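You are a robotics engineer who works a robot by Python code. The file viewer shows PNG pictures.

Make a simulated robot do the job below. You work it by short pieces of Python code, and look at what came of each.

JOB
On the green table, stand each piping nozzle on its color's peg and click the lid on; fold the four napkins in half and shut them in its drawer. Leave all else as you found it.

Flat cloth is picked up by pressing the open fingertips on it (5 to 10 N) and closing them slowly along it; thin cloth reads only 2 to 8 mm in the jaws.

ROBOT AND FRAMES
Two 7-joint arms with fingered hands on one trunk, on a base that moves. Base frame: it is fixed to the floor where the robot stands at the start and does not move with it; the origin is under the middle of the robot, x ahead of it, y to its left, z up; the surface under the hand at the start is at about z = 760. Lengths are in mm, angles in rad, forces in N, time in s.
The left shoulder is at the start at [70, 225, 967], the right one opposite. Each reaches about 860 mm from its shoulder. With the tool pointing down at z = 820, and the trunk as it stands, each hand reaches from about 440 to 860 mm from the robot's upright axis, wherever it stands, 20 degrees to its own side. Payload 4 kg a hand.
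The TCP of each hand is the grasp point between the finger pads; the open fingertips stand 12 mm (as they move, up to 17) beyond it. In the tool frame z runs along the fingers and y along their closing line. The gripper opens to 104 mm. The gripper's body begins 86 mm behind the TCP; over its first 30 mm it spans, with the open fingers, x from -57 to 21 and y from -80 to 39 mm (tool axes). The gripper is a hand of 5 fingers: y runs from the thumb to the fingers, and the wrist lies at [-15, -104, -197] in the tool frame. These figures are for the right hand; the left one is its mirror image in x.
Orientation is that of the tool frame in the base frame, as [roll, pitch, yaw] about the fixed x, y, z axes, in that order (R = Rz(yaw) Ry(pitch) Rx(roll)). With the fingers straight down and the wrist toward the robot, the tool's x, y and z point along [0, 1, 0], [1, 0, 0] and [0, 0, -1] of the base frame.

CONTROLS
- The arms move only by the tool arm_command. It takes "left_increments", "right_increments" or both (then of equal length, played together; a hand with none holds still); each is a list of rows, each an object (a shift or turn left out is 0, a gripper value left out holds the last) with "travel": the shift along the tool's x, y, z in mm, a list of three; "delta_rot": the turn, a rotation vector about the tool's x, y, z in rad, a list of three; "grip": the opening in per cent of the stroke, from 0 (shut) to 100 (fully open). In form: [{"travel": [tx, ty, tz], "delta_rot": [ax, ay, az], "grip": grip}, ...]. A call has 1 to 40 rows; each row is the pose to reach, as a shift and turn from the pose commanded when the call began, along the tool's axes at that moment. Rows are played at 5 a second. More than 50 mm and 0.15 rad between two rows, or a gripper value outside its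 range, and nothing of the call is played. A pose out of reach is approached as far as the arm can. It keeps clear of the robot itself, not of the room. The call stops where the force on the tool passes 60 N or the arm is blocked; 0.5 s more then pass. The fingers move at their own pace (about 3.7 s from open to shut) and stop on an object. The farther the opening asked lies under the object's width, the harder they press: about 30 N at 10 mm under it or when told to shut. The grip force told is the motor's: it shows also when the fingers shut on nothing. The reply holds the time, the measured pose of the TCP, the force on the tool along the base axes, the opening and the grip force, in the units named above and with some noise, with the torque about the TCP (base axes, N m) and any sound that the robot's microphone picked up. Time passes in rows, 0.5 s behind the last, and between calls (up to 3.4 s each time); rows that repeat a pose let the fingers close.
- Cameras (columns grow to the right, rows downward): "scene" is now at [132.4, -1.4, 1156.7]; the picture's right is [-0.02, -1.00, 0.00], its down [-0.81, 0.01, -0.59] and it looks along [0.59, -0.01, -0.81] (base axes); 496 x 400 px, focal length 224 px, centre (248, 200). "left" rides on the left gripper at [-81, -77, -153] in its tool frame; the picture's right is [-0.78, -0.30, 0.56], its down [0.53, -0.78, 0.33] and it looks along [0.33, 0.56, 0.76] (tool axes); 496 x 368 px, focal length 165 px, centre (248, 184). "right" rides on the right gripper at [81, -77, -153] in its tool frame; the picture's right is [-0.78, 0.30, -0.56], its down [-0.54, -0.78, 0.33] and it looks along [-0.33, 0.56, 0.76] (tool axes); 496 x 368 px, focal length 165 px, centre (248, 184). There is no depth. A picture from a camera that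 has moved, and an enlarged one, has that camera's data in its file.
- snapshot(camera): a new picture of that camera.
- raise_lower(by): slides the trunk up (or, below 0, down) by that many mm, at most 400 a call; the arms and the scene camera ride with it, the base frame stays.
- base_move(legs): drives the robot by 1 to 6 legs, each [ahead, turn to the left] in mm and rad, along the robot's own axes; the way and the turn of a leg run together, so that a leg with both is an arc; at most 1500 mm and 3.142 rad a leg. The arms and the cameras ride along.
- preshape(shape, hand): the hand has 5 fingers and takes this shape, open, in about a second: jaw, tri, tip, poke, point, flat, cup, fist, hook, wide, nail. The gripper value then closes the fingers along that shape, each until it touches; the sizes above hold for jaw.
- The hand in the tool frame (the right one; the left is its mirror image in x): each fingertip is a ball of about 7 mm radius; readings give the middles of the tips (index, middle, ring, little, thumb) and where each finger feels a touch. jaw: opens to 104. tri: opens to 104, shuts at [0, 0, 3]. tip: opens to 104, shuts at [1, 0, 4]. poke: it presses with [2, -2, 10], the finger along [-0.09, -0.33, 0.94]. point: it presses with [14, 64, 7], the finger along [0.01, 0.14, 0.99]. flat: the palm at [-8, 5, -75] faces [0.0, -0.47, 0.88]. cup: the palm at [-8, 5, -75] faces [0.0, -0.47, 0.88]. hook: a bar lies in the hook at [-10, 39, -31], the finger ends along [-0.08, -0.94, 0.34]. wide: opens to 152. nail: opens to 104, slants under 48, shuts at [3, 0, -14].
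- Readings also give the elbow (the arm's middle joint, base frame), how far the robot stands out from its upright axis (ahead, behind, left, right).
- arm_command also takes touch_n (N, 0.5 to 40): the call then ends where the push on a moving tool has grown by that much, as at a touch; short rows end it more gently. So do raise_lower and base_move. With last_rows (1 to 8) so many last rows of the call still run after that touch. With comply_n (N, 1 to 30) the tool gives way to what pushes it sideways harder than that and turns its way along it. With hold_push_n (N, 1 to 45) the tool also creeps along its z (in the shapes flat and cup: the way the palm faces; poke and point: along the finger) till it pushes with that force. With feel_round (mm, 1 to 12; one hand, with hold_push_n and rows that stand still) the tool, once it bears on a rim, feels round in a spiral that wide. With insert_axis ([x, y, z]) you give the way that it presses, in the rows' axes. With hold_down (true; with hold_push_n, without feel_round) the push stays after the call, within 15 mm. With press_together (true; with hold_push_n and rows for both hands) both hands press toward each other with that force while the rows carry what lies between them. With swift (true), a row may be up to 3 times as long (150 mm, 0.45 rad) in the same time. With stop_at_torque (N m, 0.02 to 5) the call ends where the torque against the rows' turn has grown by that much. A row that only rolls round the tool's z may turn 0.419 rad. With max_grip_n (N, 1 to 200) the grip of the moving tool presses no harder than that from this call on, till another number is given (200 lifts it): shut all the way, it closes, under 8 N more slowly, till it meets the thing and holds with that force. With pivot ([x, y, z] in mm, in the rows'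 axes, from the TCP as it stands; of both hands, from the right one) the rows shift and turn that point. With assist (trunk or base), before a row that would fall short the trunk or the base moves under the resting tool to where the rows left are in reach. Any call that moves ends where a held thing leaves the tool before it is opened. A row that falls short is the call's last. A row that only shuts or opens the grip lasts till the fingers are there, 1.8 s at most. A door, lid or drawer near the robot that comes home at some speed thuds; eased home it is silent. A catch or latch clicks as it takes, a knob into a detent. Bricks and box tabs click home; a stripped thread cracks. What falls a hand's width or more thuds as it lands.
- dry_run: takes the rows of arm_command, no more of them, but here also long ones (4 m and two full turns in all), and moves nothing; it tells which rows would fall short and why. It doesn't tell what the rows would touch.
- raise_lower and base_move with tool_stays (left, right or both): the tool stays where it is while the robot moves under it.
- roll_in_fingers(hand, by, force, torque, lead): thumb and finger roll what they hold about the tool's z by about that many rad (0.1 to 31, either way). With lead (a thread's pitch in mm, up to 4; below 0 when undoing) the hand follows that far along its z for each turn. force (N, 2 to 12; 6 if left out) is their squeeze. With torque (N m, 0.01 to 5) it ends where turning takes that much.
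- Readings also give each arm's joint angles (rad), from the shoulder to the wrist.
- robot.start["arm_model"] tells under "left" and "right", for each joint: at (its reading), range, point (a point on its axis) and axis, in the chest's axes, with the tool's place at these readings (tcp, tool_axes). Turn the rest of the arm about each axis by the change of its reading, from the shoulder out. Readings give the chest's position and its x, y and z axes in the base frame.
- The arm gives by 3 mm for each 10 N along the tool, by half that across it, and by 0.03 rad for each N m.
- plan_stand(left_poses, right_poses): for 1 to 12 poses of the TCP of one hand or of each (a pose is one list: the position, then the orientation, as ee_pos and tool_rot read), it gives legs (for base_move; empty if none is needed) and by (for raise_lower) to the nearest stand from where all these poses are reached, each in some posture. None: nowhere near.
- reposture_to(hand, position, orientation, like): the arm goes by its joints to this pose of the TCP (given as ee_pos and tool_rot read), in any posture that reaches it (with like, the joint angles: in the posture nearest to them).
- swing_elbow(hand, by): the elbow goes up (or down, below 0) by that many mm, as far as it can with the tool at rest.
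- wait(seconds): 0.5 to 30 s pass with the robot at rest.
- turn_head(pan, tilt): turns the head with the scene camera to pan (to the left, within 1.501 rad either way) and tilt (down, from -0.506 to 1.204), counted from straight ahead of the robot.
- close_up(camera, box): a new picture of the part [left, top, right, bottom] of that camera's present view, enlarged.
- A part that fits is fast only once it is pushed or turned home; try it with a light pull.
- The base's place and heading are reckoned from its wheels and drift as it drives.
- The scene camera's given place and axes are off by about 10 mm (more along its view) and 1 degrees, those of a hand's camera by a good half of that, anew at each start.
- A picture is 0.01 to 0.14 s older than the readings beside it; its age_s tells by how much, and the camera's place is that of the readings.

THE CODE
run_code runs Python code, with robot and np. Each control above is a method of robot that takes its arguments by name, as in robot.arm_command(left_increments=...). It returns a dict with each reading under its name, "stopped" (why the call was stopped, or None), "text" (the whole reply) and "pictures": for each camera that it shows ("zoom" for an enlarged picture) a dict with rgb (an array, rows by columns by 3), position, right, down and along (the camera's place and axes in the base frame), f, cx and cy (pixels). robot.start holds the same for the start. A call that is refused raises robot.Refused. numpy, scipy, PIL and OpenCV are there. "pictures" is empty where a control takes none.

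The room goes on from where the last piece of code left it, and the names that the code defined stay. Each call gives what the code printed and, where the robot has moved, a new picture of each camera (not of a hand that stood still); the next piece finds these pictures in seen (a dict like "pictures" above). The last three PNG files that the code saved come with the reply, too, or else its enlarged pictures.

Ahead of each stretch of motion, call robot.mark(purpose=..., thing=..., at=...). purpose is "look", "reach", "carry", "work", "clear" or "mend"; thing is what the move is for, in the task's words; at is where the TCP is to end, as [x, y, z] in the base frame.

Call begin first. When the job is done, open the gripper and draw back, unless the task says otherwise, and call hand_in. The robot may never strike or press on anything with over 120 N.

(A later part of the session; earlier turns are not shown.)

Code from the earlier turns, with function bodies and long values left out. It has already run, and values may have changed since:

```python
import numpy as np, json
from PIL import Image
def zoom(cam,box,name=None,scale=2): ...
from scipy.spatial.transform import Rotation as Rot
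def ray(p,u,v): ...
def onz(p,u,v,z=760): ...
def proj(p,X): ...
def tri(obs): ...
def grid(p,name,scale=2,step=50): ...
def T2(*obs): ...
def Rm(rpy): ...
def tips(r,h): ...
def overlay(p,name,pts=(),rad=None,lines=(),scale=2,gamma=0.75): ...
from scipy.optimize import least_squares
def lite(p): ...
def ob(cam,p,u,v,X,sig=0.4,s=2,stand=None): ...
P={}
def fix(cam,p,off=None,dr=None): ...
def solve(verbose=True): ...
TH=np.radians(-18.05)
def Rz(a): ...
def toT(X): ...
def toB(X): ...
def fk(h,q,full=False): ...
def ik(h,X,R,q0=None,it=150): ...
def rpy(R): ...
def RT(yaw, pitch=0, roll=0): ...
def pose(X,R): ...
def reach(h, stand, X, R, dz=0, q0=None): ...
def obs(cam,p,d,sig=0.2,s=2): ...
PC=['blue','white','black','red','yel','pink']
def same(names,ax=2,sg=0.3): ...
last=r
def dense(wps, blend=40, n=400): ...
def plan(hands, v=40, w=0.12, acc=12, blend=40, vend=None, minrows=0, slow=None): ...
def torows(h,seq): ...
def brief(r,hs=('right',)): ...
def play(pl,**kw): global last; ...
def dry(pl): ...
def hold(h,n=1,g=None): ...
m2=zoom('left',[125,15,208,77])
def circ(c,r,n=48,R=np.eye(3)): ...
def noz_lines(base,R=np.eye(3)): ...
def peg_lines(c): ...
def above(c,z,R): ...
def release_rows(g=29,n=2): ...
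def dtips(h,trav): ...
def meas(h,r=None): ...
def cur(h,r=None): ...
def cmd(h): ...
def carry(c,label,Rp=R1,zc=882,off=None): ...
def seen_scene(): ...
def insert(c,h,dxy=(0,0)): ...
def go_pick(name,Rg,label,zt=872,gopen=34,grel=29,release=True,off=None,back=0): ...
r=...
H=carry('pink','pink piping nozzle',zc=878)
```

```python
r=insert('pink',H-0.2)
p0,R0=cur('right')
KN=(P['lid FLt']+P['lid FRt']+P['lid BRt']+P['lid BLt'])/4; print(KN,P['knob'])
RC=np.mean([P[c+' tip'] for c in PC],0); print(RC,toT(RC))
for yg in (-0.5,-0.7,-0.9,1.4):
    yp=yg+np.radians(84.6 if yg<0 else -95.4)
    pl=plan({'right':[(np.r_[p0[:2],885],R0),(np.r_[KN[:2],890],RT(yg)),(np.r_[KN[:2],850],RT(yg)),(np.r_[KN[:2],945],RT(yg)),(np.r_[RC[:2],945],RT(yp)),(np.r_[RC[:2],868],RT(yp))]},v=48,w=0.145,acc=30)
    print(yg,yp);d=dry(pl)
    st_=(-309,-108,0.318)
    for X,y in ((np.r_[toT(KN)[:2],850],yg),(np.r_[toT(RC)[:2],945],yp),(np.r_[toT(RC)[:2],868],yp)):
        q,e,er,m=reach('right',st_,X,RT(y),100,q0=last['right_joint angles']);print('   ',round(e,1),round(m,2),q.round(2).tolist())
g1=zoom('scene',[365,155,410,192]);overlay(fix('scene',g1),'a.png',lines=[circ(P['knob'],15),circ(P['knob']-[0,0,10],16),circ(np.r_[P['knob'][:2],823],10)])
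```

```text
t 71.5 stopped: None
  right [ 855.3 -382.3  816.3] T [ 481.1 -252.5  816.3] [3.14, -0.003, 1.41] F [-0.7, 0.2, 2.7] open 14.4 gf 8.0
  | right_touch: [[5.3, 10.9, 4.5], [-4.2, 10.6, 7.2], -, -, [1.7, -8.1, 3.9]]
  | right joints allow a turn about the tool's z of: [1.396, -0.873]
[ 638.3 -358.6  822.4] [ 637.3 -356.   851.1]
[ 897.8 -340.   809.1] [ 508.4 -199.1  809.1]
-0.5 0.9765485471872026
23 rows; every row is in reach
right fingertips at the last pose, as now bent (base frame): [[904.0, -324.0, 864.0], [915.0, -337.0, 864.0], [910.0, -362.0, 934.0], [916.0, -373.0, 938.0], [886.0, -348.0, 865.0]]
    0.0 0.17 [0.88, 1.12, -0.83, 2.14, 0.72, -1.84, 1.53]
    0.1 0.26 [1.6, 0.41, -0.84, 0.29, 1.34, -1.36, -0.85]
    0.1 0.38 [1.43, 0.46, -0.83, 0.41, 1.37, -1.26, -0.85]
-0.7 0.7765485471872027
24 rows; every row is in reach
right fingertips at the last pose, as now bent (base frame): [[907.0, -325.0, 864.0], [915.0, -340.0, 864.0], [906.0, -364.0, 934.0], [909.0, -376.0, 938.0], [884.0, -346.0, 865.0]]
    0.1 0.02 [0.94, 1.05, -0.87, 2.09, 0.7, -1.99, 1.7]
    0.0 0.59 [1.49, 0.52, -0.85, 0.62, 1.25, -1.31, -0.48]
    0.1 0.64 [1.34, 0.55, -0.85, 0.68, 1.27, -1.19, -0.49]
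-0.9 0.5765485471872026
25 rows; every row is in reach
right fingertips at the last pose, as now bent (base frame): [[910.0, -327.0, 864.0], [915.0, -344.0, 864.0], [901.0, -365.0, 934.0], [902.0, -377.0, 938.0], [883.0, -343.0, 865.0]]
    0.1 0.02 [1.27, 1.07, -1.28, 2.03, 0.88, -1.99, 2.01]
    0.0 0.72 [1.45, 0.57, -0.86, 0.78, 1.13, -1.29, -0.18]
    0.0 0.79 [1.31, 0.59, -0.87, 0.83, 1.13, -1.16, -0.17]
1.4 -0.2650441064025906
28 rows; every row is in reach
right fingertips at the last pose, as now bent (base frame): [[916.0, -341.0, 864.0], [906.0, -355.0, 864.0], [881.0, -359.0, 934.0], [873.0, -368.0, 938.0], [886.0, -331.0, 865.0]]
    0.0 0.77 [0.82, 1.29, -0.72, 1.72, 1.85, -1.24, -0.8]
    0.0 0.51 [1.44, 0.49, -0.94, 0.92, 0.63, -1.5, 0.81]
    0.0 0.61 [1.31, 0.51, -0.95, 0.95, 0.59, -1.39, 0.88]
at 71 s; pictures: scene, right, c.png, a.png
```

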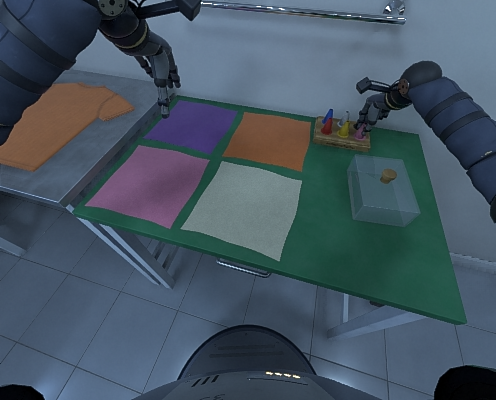

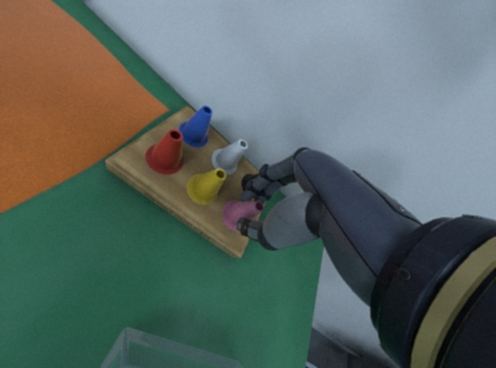

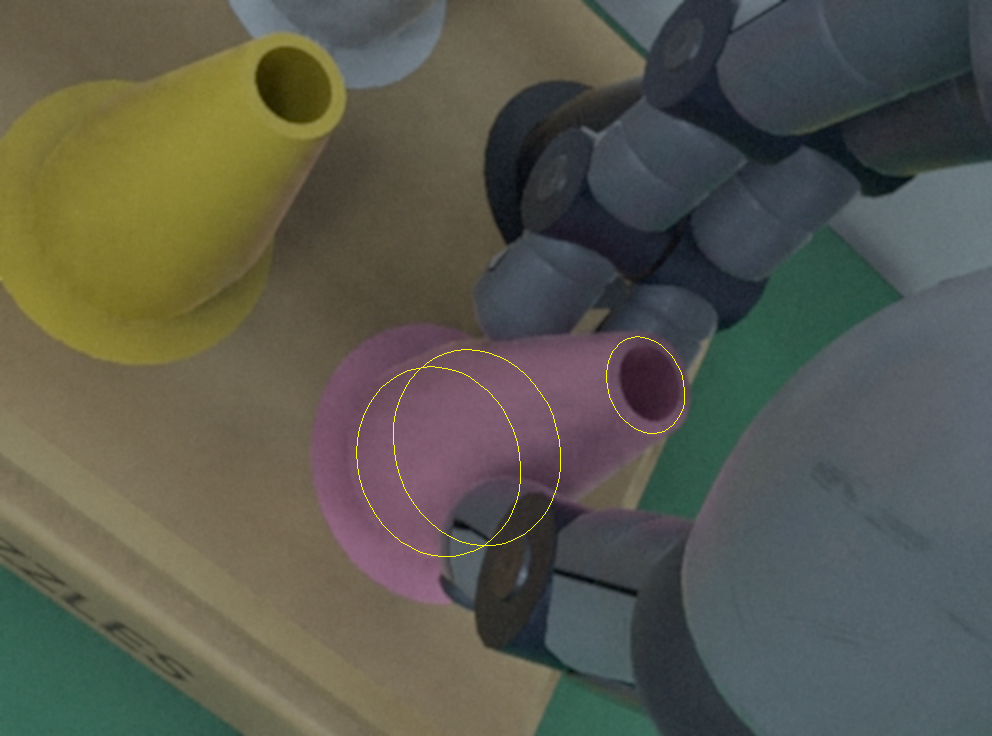

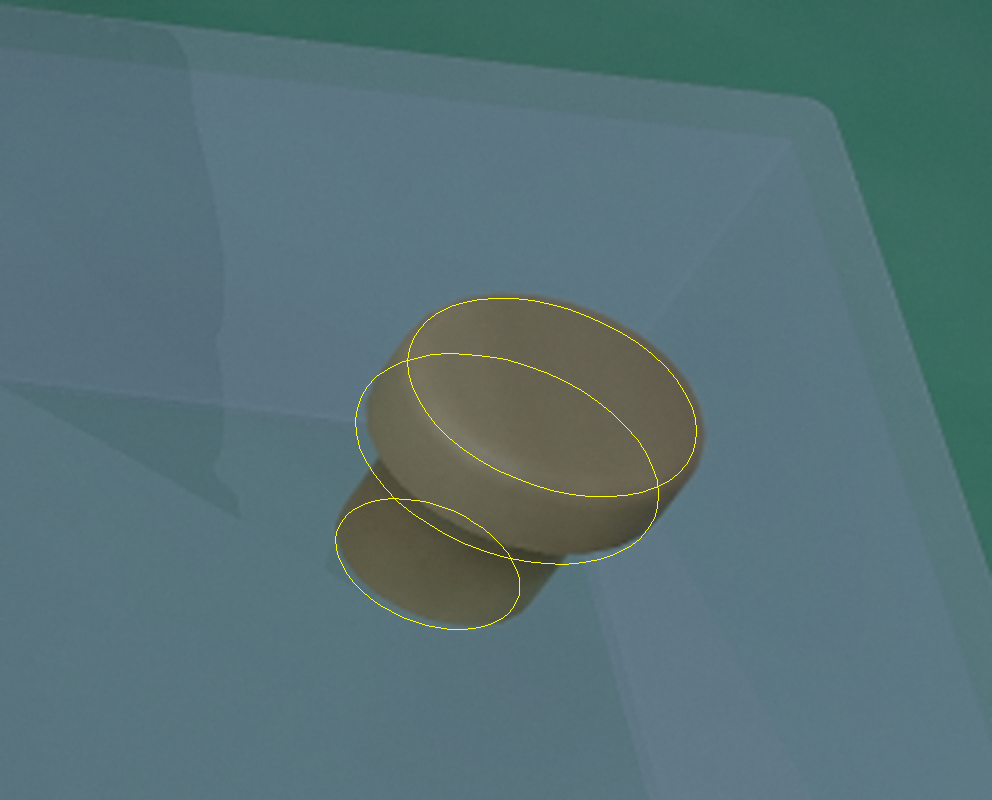

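```python
p0,R0=cur('right')
robot.mark(purpose='clear',thing='pink piping nozzle',at=[p0[0],p0[1],885])
r=play({'right':[(p0,R0,26)]})
p0,R0=cur('right')
YG=1.55
X=np.array([637.8,-356.6,849.5])
robot.mark(purpose='reach',thing='lid',at=list(X))
pl=plan({'right':[(np.r_[p0[:2],885],R0,26),(np.r_[X[:2],900],RT(YG),50),(X,RT(YG),50)]},v=42,w=0.14,acc=12,blend=[25,22],slow={2:16})
d=dry(pl)
if 'every row' in d['text']:
    pl['right']+=[(X,RT(YG),0)]*2
    r=play(pl,max_grip_n=28);print(r['right_fingertips'],r['right_joint angles'])
    g1=zoom('right',[190,160,300,250]);grid(g1,'a.png')
    g2=zoom('scene',[305,105,430,235]);grid(g2,'b.png')
    g3=robot.snapshot(camera='right')['pictures']['right'];grid(g3,'c.png',3)
```

```text
t 72.8 stopped: None
  right [ 855.3 -382.1  816.2] T [ 481.  -252.3  816.2] [-3.142, -0.003, 1.41] F [-0.7, 0.3, 1.9] open 27.3 gf 0.1
  | left_mean force: [0.5, -0.97, -1.31]
  | right_mean force: [-0.71, 0.21, 1.99]
  | right joints allow a turn about the tool's z of: [1.396, -0.873]
18 rows; every row is in reach
right fingertips at the last pose, as now bent (base frame): [[636.0, -335.0, 846.0], [653.0, -341.0, 846.0], [659.0, -372.0, 908.0], [670.0, -376.0, 915.0], [630.0, -377.0, 847.0]]
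t 79.1 stopped: None
  right [ 637.4 -357.1  849.7] T [ 266.1 -296.   849.7] [3.14, 0.0, 2.801] F [-0.4, 0.6, 1.2] open 21.0 gf 28.2
  | left_mean force: [-0.18, -1.04, 0.22]
  | right_mean force: [-0.15, 0.57, 1.09]
  | right_touch: [[6.9, 13.1, 4.0], [-8.7, 13.8, 4.1], -, -, [0.5, -15.1, 3.3]]
  | right joints allow a turn about the tool's z of: [3.491, -2.269]
[[8.5, 16.9, 3.7], [-10.2, 17.6, 3.9], [-23.5, -6.7, -62.4], [-35.7, -7.6, -68.3], [0.0, -19.7, 2.1]] [0.846, 1.204, -0.696, 1.627, 1.857, -1.372, -0.944]
at 79 s; pictures: scene, right, a.png, b.png, c.png
```

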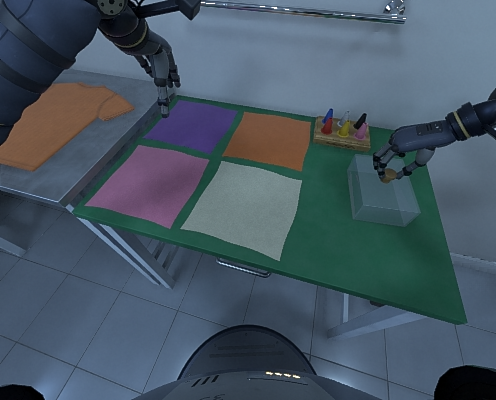

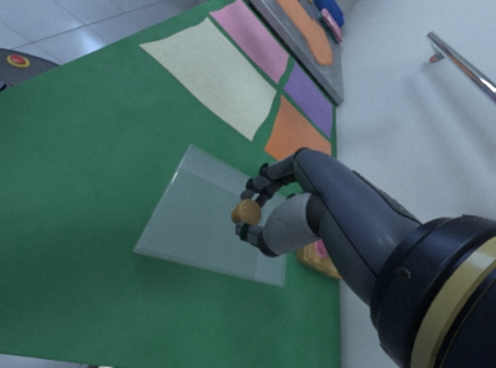

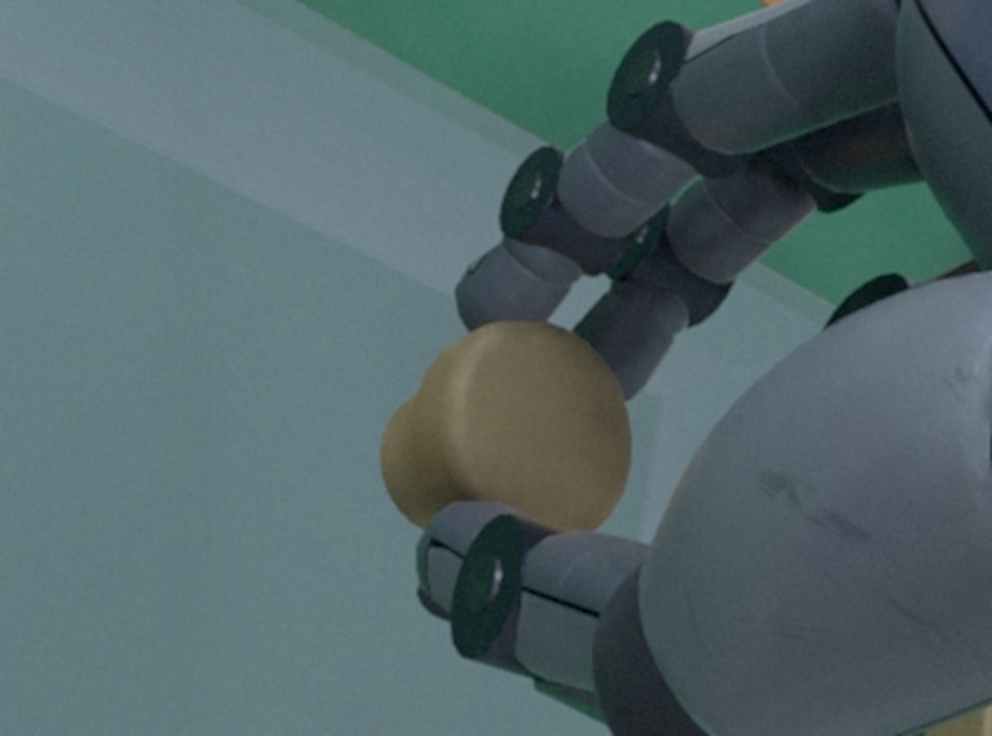

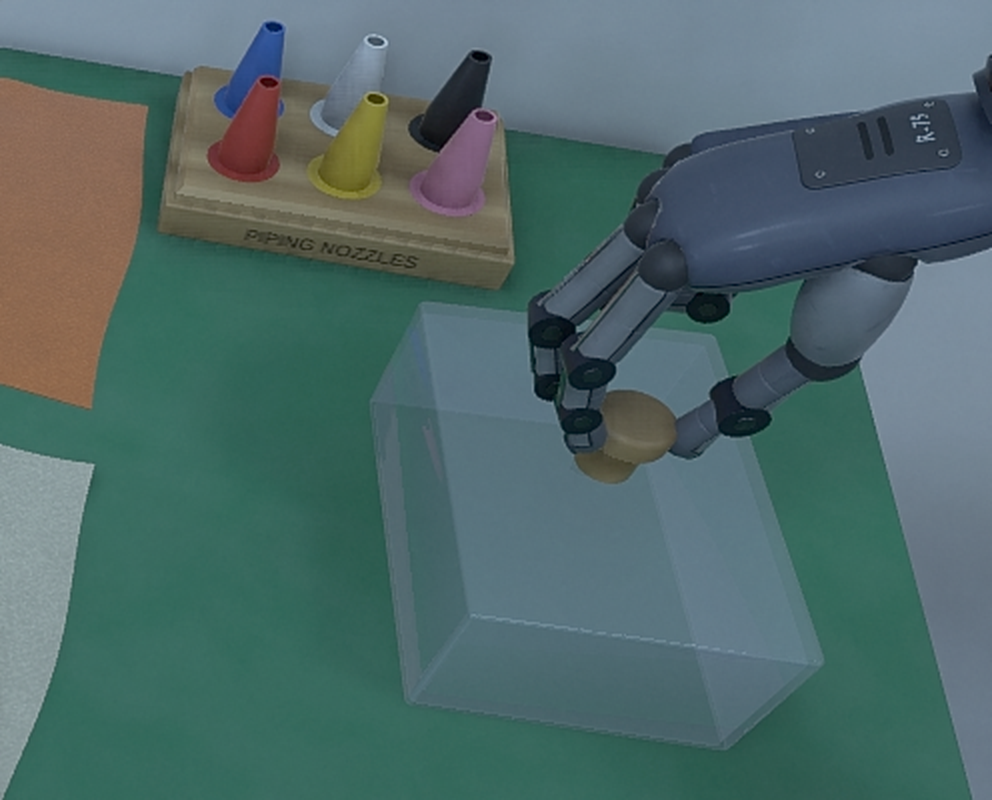

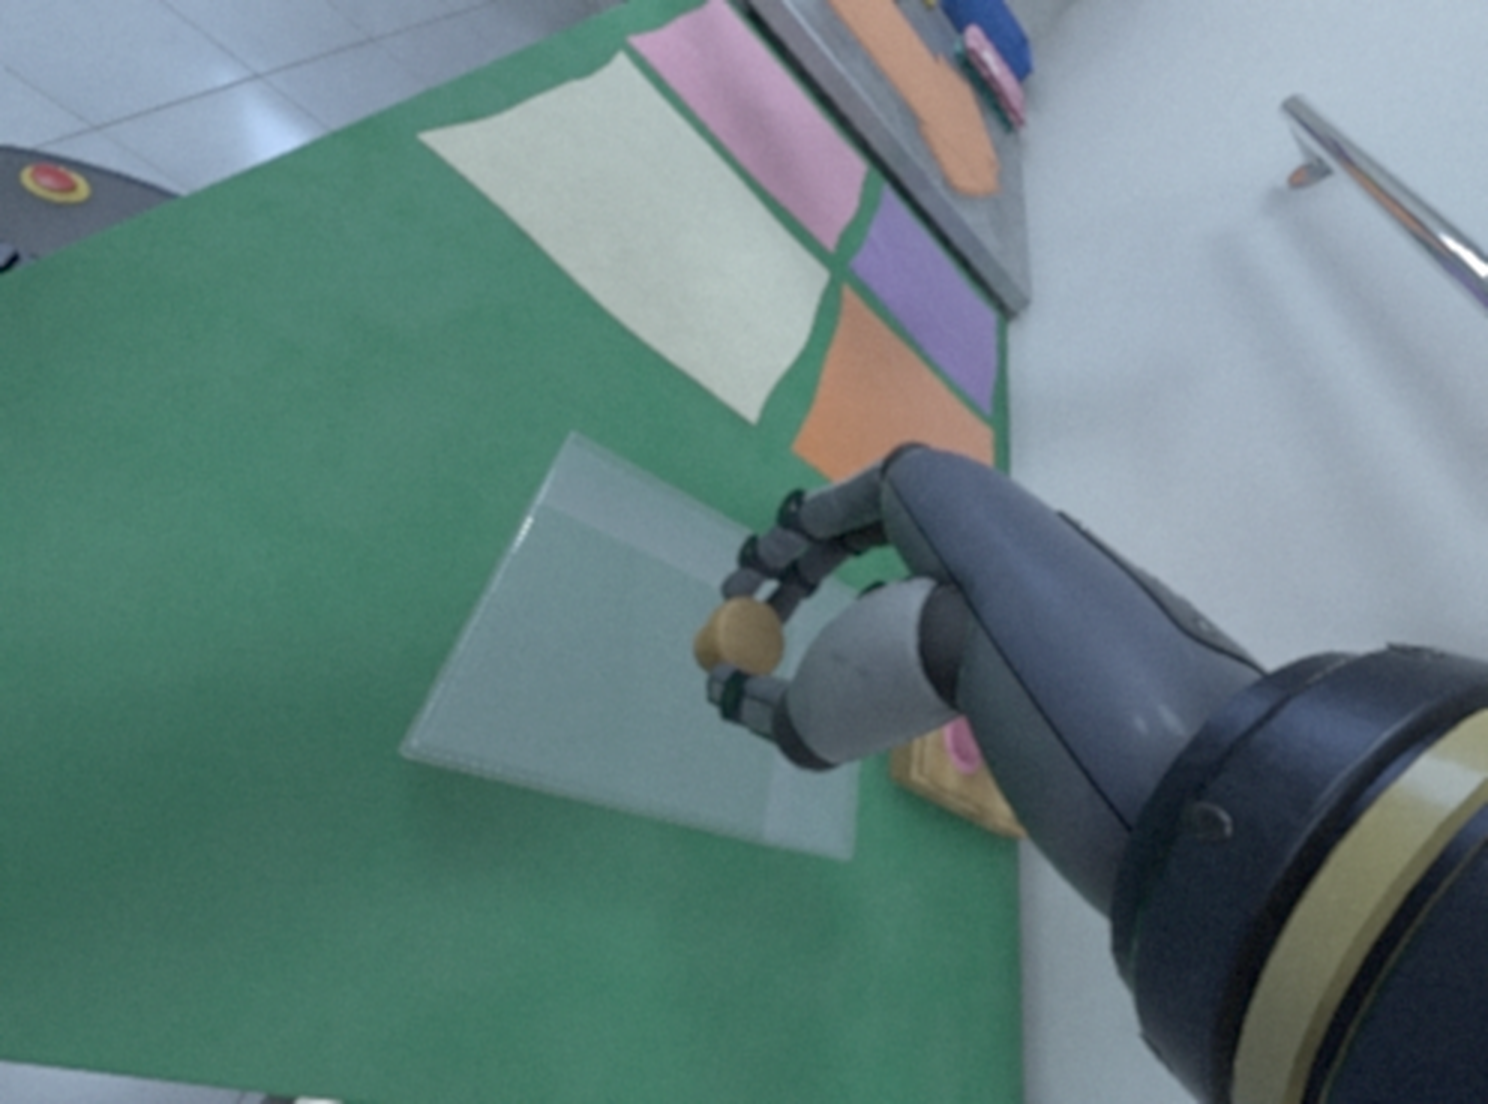

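```python
LD=np.array([87.3,62.3,63.0])
def lidc(name,D=None):
    D=LD if D is None else D
    return np.array([D[0]*(-1 if name[0]=='F' else 1),D[1]*(1 if name[1]=='L' else -1),D[2]*(1 if name[2]=='t' else 0)])
def fitlid(ob_,x0,freeD=False):
    def res(x):
        R=Rot.from_rotvec(x[3:6]).as_matrix()@x0[1];D=x[6:9] if freeD else LD;r=[]
        for p,n,u,v,sg in ob_:
            X=x[:3]+R@(lidc(n,D) if n!='knob' else np.array([0,0,91.6]))
            r+=list((proj(p,X)-[u,v])/sg)
        return np.array(r)
    s=least_squares(res,np.r_[x0[0],0,0,0,LD] if freeD else np.r_[x0[0],0,0,0],x_scale='jac')
    R=Rot.from_rotvec(s.x[3:6]).as_matrix()@x0[1]
    print('lid',s.x[:3],toT(s.x[:3]),'rpy deg (table)',np.degrees(rpy(Rz(-TH)@R)).round(2).tolist(),s.x[6:],'res',s.fun.round(1))
    return s.x[:3],R
def lid_lines(c,R):
    f=lambda n:c+R@lidc(n)
    return [[f(a+z) for a in ('FL','FR','BR','BL','FL')] for z in 'bt']+[[f(a+'b'),f(a+'t')] for a in ('FL','FR','BR','BL')]
q2=fix('scene',g2);q3=fix('right',g3);q1=fix('right',g1)
ob_=[(q2,n,u/2,v/2,1) for n,(u,v) in {'FLb':(406,702),'FRb':(725,750),'BLb':(370,402),'FLt':(469,617),'FRt':(825,663),'BLt':(421,301),'BRt':(715,335)}.items()]
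ob_+=[(q3,n,u/3,v/3,0.6) for n,(u,v) in {'FLt':(572,429),'FRt':(399,753),'BRt':(852,862)}.items()]+[(q1,'knob',549/2,427/2,2)]
x0=(np.r_[KN[:2],759.5],Rz(TH+np.radians(6.2)))
_=fitlid(ob_,x0,True)
c0,RL0=fitlid(ob_,x0)
pm,Rt=meas('right');LT=(Rt.T@(c0-pm),Rt.T@RL0);print(LT[0])
# rack direction
d=(P['blue tip']+P['red tip']-P['black tip']-P['pink tip']);YR=np.arctan2(d[1],d[0]);print(np.degrees(YR-TH))
d=P['rack FL bot']-P['rack FR bot'];print(np.degrees(np.arctan2(d[1],d[0])-TH),np.linalg.norm(d),toT((P['rack FL bot']+P['rack FR bot'])/2))
# rail
for nm,a,b in [('rail left end',(fix('left',m2),325/2,622/2),(q3,1294/3,101/3))]:
    X,e=tri([a,b]);print(nm,toT(X),e)
```

```text
lid [ 638.1 -356.5  760.9] [ 266.5 -295.3  760.9] rpy deg (table) [0.24, 0.04, 5.98] [87.4 62.6 63. ] res [-0.3  0.5  1.4  0.1 -0.3 -1.5  0.3 -1.2  0.6  0.6 -0.6 -0.4 -0.  -0.1 -1.   0.4  1.4 -1.1 -0.8  0.3 -1.2  0.2]
lid [ 638.  -356.6  760.9] [ 266.5 -295.4  760.9] rpy deg (table) [0.22, 0.03, 5.97] [] res [ 0.2  0.6  1.1  0.   0.1 -1.4  0.8 -1.2  0.3  0.5 -0.1 -0.3 -0.2 -0.1 -1.2  0.7  1.6 -1.6 -0.8 -0.1 -1.3  0.2]
[-0.3  0.6 88.8]
90.61595543997178
90.93161722011365 175.74547013905305 [ 446.9 -200.2  759.8]
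rail left end [ 536.5  374.8 1076.9] [0.2, 0.2]
at 79 s; pictures: none, as the robot has not moved
```

```python
p0,R0=cur('right')
RLt=Rz(TH+np.radians(-89.25))
Rp=Rz(np.radians(-95.23))@R0
RCb=toB([508.7,-199.1,0])
def tcp_for(zb,R=Rp,c=RCb): return np.r_[c[:2],zb]-R@LT[0]
robot.mark(purpose='carry',thing='lid',at=list(tcp_for(781)))
Rmid=Rz(np.radians(-8))@R0
wp=[(np.r_[p0[:2],895],Rmid),(toB([415,-215,940]),Rp),(tcp_for(850),Rp),(tcp_for(797),Rp)]
pl=plan({'right':wp},v=32,w=0.125,acc=8,blend=[25,45,14],slow={3:14})
# clearance of the lid's corners from wall and nozzles
for X,R,g in pl['right']:
    cs=np.array([toT(X+R@(LT[0]+LT[1]@lidc(n+'b'))) for n in ('FL','FR','BR','BL')]);print('%.0f/%.0f'%(cs[:,0].max(),cs[:,2].min()),end=' ')
d=dry(pl)
if 'every row' in d['text']:
    r=play(pl);print(r['right_fingertips'])
    pm,Rt=meas('right');cL,RL=pm+Rt@LT[0],Rt@LT[1]
    g2=zoom('scene',[300,85,390,160]);overlay(fix('scene',g2),'a.png',lines=lid_lines(cL,RL))
    g3=zoom('right',[110,130,330,310]);overlay(fix('right',g3),'b.png',lines=lid_lines(cL,RL))
    g4=zoom('left',[400,0,496,90]);overlay(fix('left',g4),'c.png',lines=lid_lines(cL,RL))
```

```text
359/768 356/783 361/803 376/810 387/812 403/816 417/820 431/823 442/827 452/831 460/834 467/838 470/841 470/843 470/845 479/848 509/850 538/850 559/850 571/843 573/829 573/816 573/803 573/797 24 rows; every row is in reach
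right fingertips at the last pose, as now bent (base frame): [[917.0, -338.0, 882.0], [910.0, -356.0, 882.0], [882.0, -359.0, 948.0], [877.0, -369.0, 954.0], [880.0, -331.0, 884.0]]
t 84.7 stopped: None
  right [ 898.  -339.9  885. ] T [ 508.5 -198.9  885. ] [-3.14, -0.002, 1.148] F [1.1, 0.7, 0.0] open 19.8 gf 27.9
  | right_touch: [[5.7, 13.4, 4.0], [-7.9, 13.9, 4.1], -, -, [-0.9, -15.9, 2.8]]
  | right joints allow a turn about the tool's z of: [0.698, -1.047]
[[7.9, 15.6, 4.1], [-8.5, 17.8, 4.4], [-24.4, -3.8, -65.8], [-37.2, -6.1, -70.7], [-1.3, -20.1, 2.3]]
at 85 s; pictures: scene, right, a.png, b.png, c.png
```

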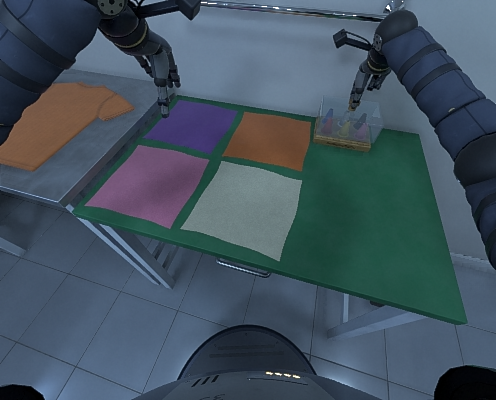

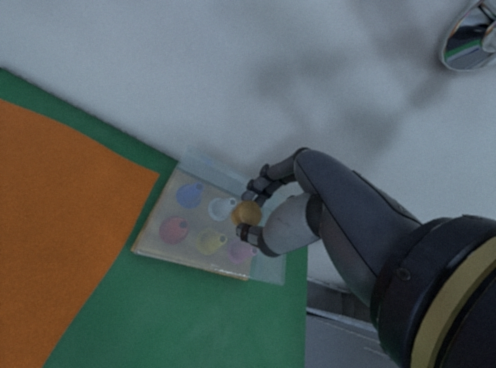

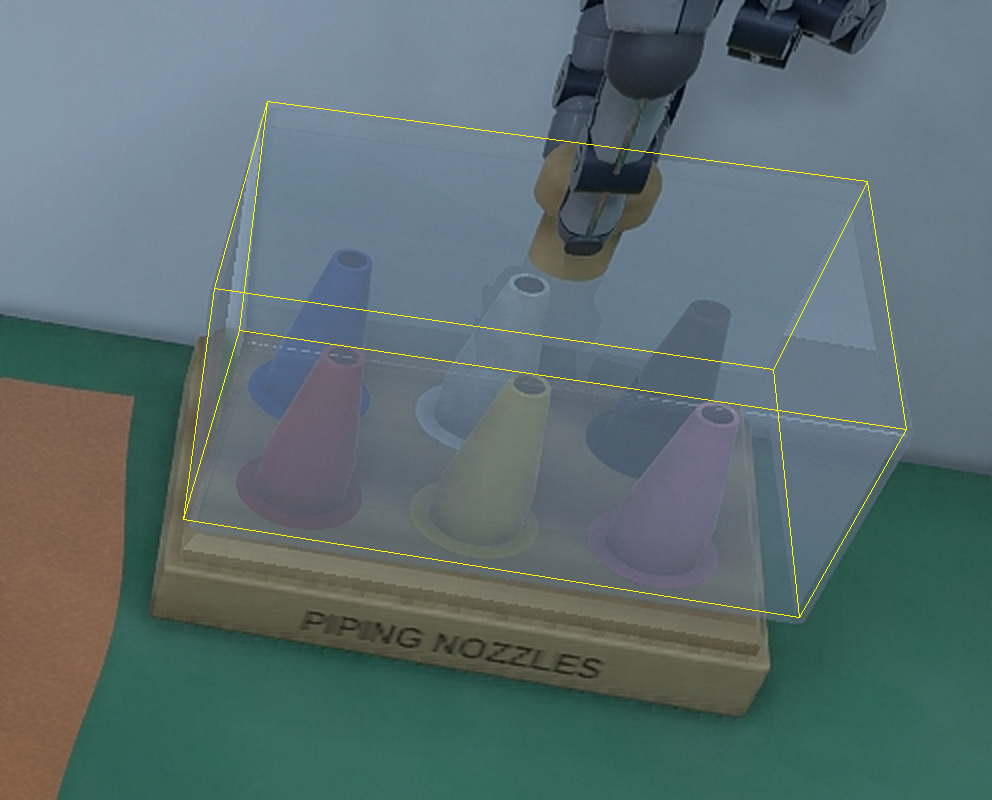

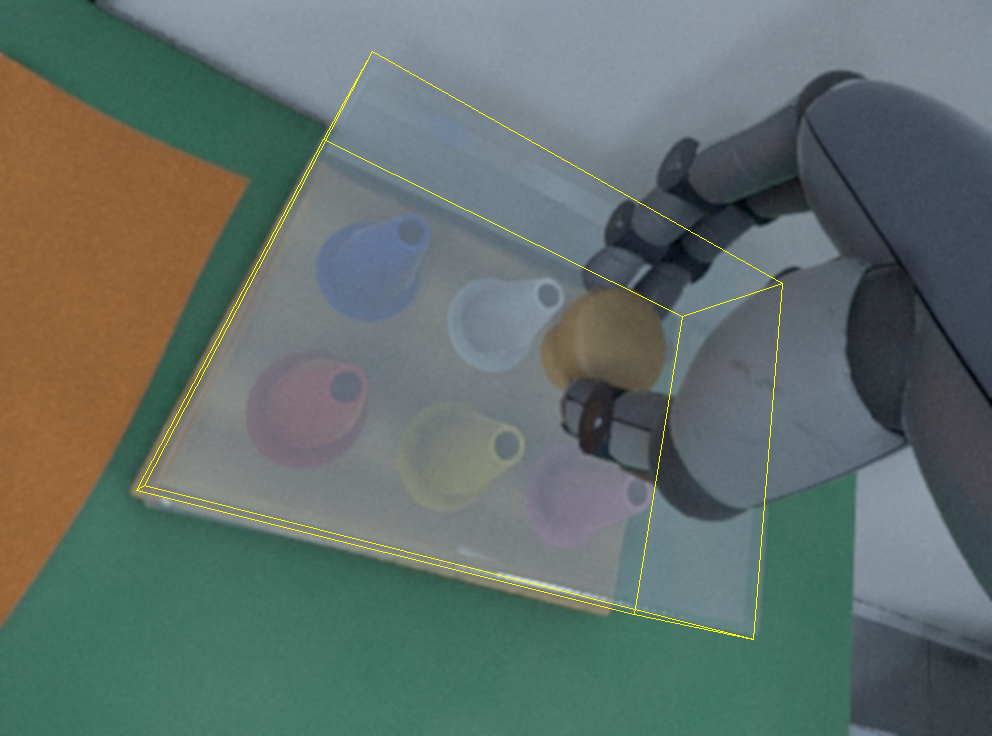

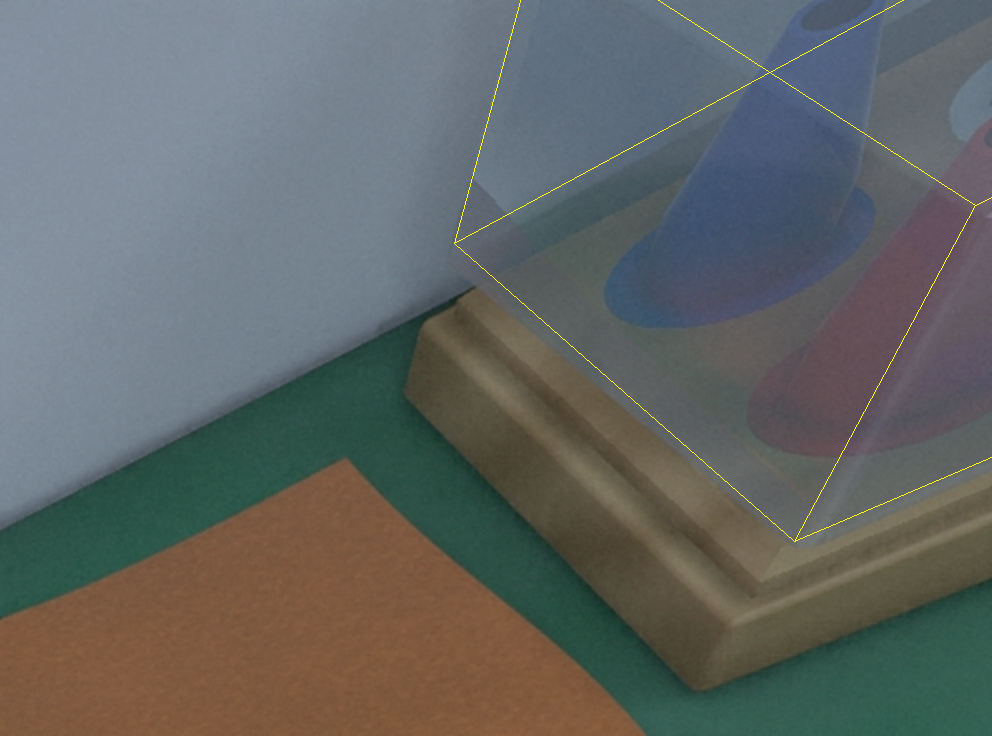

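```python
def enh(p,name,scale=2,lo=1,hi=99.7):
    a=p['rgb'].astype(float);l,h=np.percentile(a,[lo,hi]);a=np.clip((a-l)/(h-l),0,1)**0.9*255
    im=Image.fromarray(a.astype(np.uint8));im=im.resize((int(im.width*scale),int(im.height*scale)),Image.LANCZOS);im.save(name)
h1=zoom('scene',[308,90,388,155]);enh(h1,'a.png')
h2=zoom('right',[120,135,300,295]);enh(h2,'b.png')
enh(g4,'c.png')
```

```text
at 85 s; pictures: a.png, b.png, c.png
```

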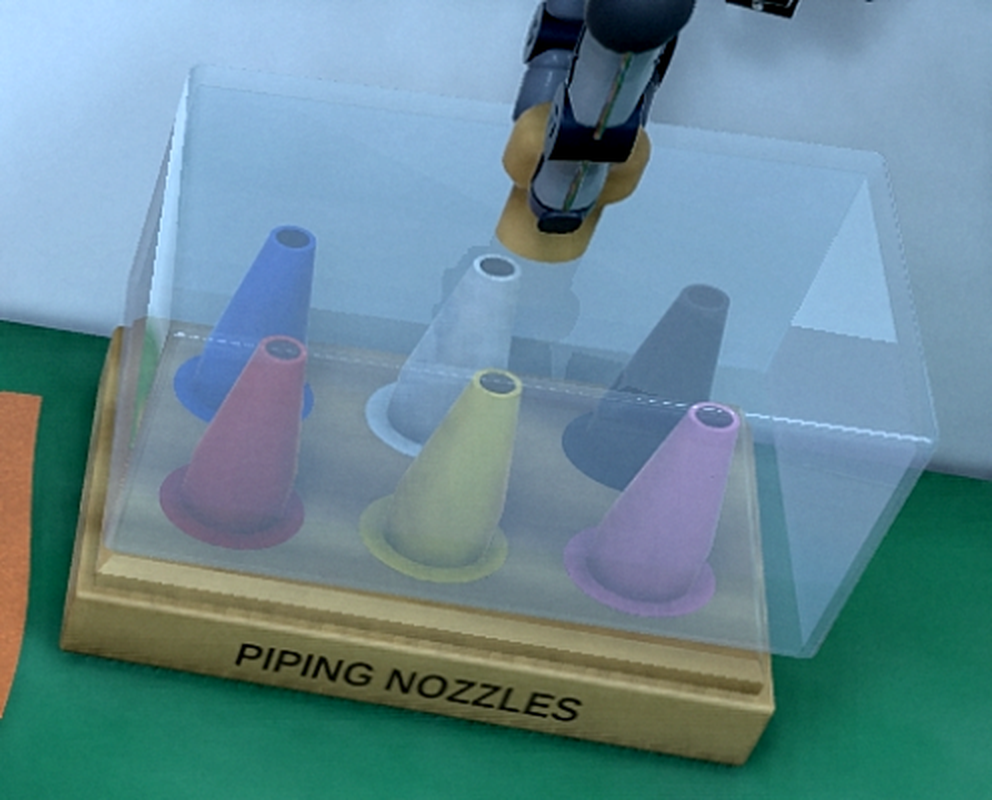

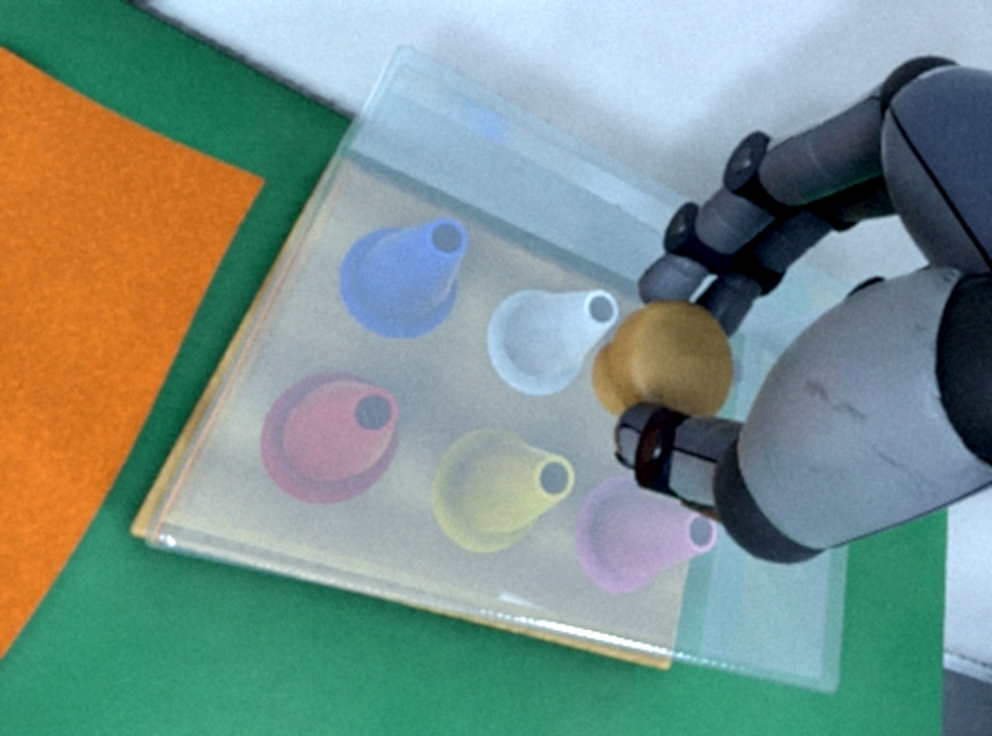

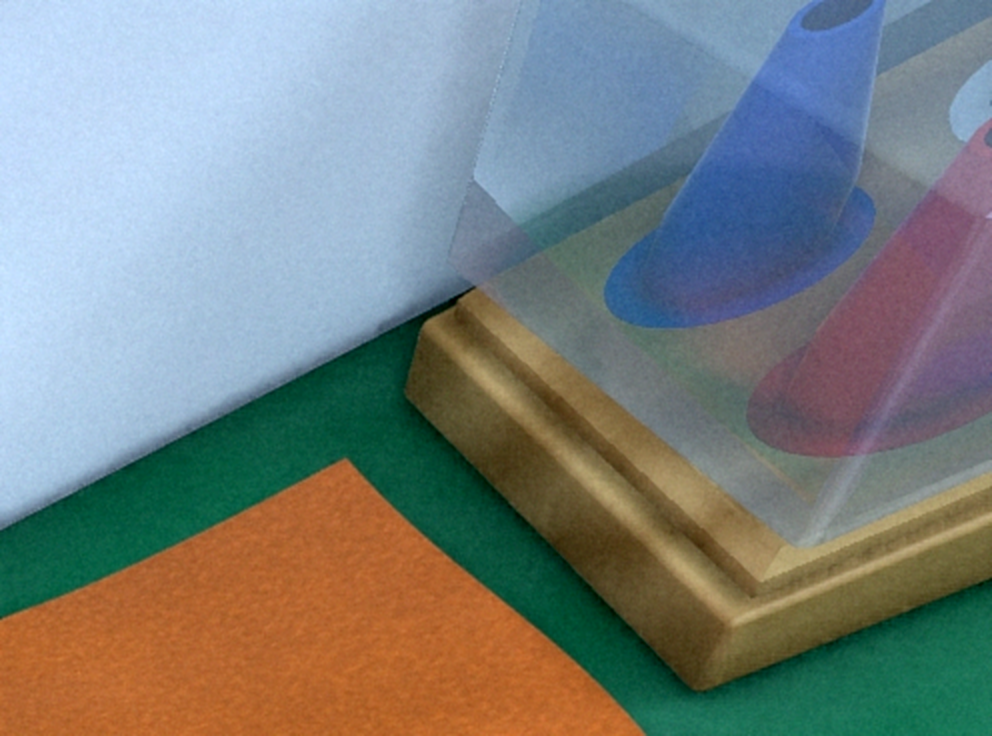

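```python
qa=fix('scene',h1);qb=fix('right',h2);qc=fix('left',g4)
ob_=[(qa,n,u/2,v/2,1) for n,(u,v) in {'FLt':(191,63),'BLt':(883,152),'BRt':(940,441),'BRb':(810,659),'FRb':(102,547),'FRt':(168,335)}.items()]
ob_+=[(qb,n,u/2,v/2,1) for n,(u,v) in {'FLt':(400,44),'FRt':(144,546),'BRt':(838,694),'knob':(679,365)}.items()]
ob_+=[(qc,n,u/2,v/2,3) for n,(u,v) in {'FLb':(446,262),'FRb':(803,552)}.items()]
c1_,RL1=fitlid(ob_,(cL,RL))
print('pred',toT(cL),np.degrees(rpy(Rz(-TH)@RL)))
for nm,q,uv,z in [('rack FRb',qa,(60,648),759.7),('rack BRb',qa,(744,766),759.7),('rack FLb',qc,(404,397),759.7),('rack FRb',qc,(700,693),759.7),('rack FR ledge',qb,(130,535),779),('rack BR ledge',qb,(670,671),779),('rack BR ledge',qa,(775,708),779),('blue disc',qb,(399,283),787.7),('red disc',qb,(330,438),787.7),('yel disc',qb,(491,490),787.7)]:
    print(nm,toT(onz(q,uv[0]/2,uv[1]/2,z)))
for n in ('FLb','FRb','BRb','BLb'): print(n,toT(c1_+RL1@lidc(n)))
for c in PC: print(c,toT(P[c+' disc']))
```

```text
lid [ 896.8 -340.   795.2] [ 507.5 -199.4  795.2] rpy deg (table) [0.42, 0.4, -87.64] [] res [ 0.3 -0.1  0.2 -0.2 -1.5  0.3  0.8 -0.8  0.3  1.2  0.3 -1.1 -2.2  0.1  0.9 -0.  -3.1  1.4  0.8 -1.9  1.8 -1.3  1.7 -0.2]
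pred [ 508.9 -199.2  796.2] [  0.    0.2 -88.7]
rack FRb [ 445.7 -111.6  759.7]
rack BRb [ 447.2 -287.3  759.7]
rack FLb [ 569.3 -108.2  759.7]
rack FRb [ 445.1 -110.9  759.7]
rack FR ledge [ 443.3 -112.4  779. ]
rack BR ledge [ 446.  -288.4  779. ]
rack BR ledge [ 447.  -286.8  779. ]
blue disc [ 533.1 -146.5  787.7]
red disc [ 480.6 -147.1  787.7]
yel disc [ 481.7 -200.   787.7]
FLb [ 566.1 -109.7  796.3]
FRb [ 441.7 -114.8  795.4]
BRb [ 448.8 -289.2  794.2]
BLb [ 573.3 -284.1  795.1]
blue [ 533.9 -146.3  787.7]
white [ 534.7 -198.8  787.7]
black [ 535.  -251.1  787.8]
red [ 481.5 -147.1  787.6]
yel [ 482.4 -199.5  787.6]
pink [ 483.2 -251.8  787.7]
at 85 s; pictures: none, as the robot has not moved
```

```python
pm,Rt=meas('right');p0,R0=cur('right')
RLt=Rz(TH+np.radians(-89.2));dR=RLt@RL1.T
def tcp2(zb):
    c=toB([508.2,-199.2,zb]);return c+dR@(pm-c1_)+(p0-pm)
Rp2=dR@R0
print(tcp2(779),np.degrees(Rot.from_matrix(dR).as_rotvec()))
robot.mark(purpose='carry',thing='lid',at=list(tcp2(779)))
pl=plan({'right':[(tcp2(790),Rp2),(tcp2(777),Rp2)]},v=2.5,acc=3,blend=1,w=0.02)
r=play(pl,touch_n=7);print(r['right_moment'],r['right_fingertips'])
h1=zoom('scene',[308,90,388,155]);enh(h1,'a.png')
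g4=zoom('left',[400,0,496,90]);enh(g4,'c.png')
```

```text
[ 899.4 -339.4  869.8] [-0.3  0.5 -1.6]
t 86.6 stopped: None
  right [ 899.2 -338.4  871.5] T [ 509.2 -197.1  871.5] [-3.138, 0.007, 1.119] F [-0.8, 0.3, 6.7] open 20.1 gf 27.7
  | right_touch: [[5.8, 13.7, 3.9], [-8.0, 12.7, 4.1], -, -, [-0.8, -15.9, 3.1]]
  | right joints allow a turn about the tool's z of: [0.698, -1.047]
[0.31, 0.04, 0.34] [[7.9, 15.6, 4.1], [-8.7, 17.0, 3.9], [-24.4, -3.8, -65.8], [-37.2, -6.1, -70.7], [-1.3, -20.1, 2.3]]
at 87 s; pictures: scene, right, a.png, c.png
```

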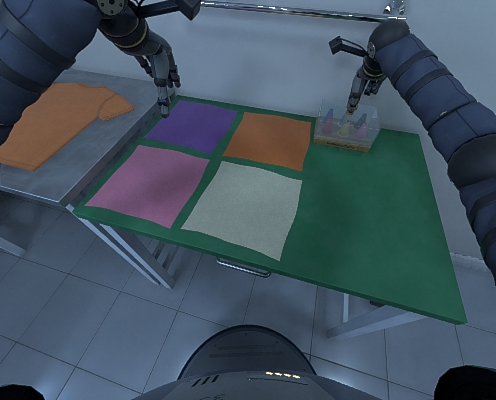

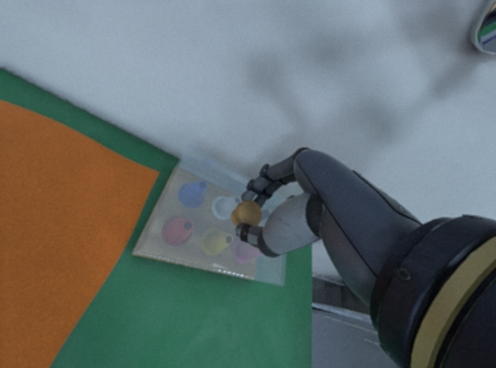

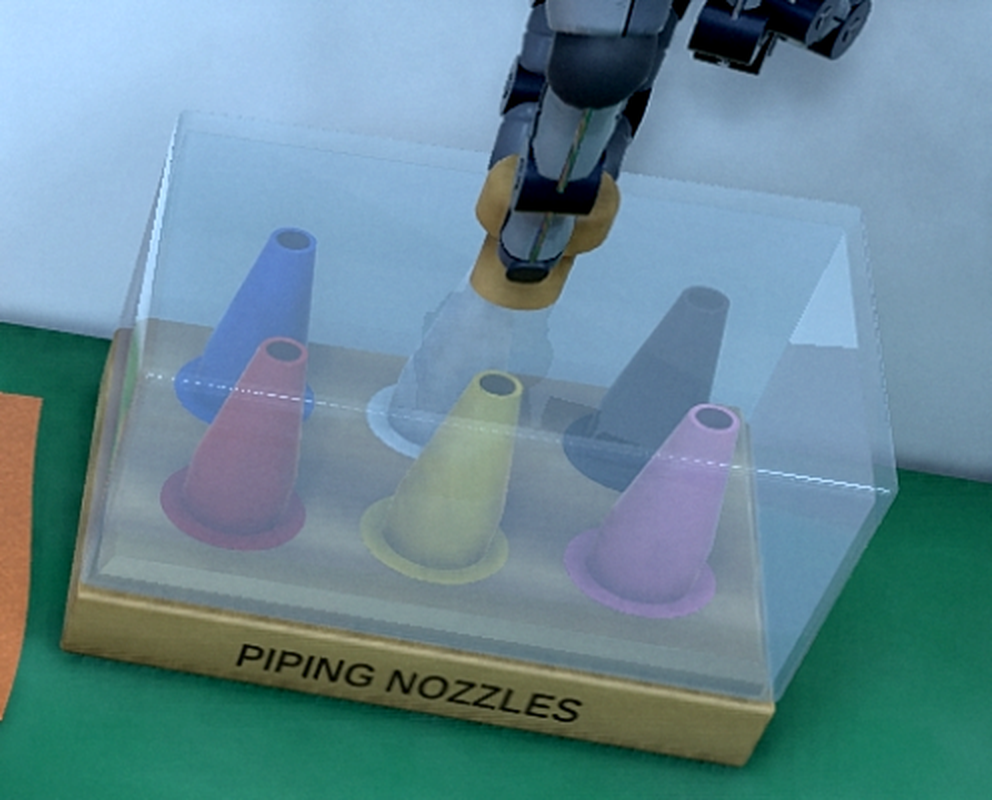

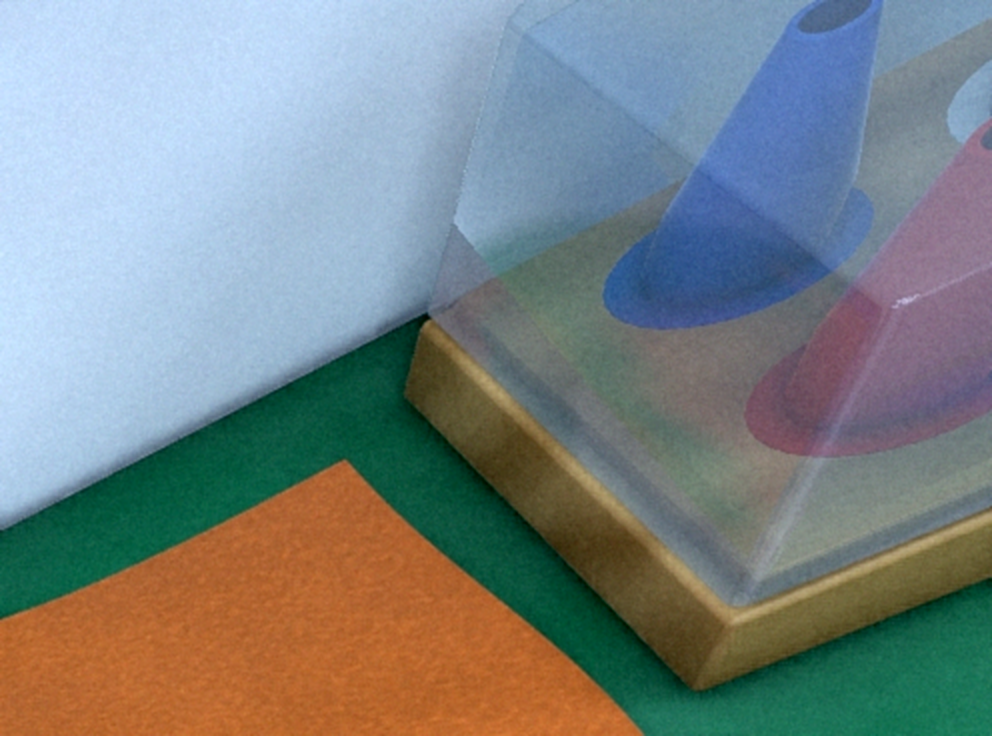

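```python
robot.mark(purpose='work',thing='lid',at=[899,-339,867])
r=robot.arm_command(right_increments=[{'travel':[0,0,0]}]*6,hold_push_n=24);last=r;brief(r);print(r['right_moment'],r['right_fingertips'])
h1=zoom('scene',[308,90,388,155]);enh(h1,'a.png')
g4=zoom('left',[400,0,496,90]);enh(g4,'c.png')
```

```text
t 88.0 stopped: None
  right [ 898.8 -338.   869.3] T [ 508.7 -196.9  869.3] [3.135, 0.0, 1.121] F [-1.3, -0.2, 20.2] open 21.0 gf 28.4
  | left_mean force: [-0.53, -0.13, -0.26]
  | right_mean force: [-1.53, 0.13, 16.16]
  | right_touch: [[5.4, 13.3, 4.3], [-8.4, 13.3, 4.5], -, -, [-1.2, -15.4, 3.4]]
  | right joints allow a turn about the tool's z of: [0.698, -1.047]
  | heard: snap
[0.19, -0.09, 0.34] [[8.8, 16.3, 2.5], [-8.8, 17.4, 3.0], [-24.4, -3.8, -65.8], [-37.2, -6.1, -70.7], [-1.1, -21.3, 2.3]]
at 88 s; pictures: scene, a.png, c.png
```

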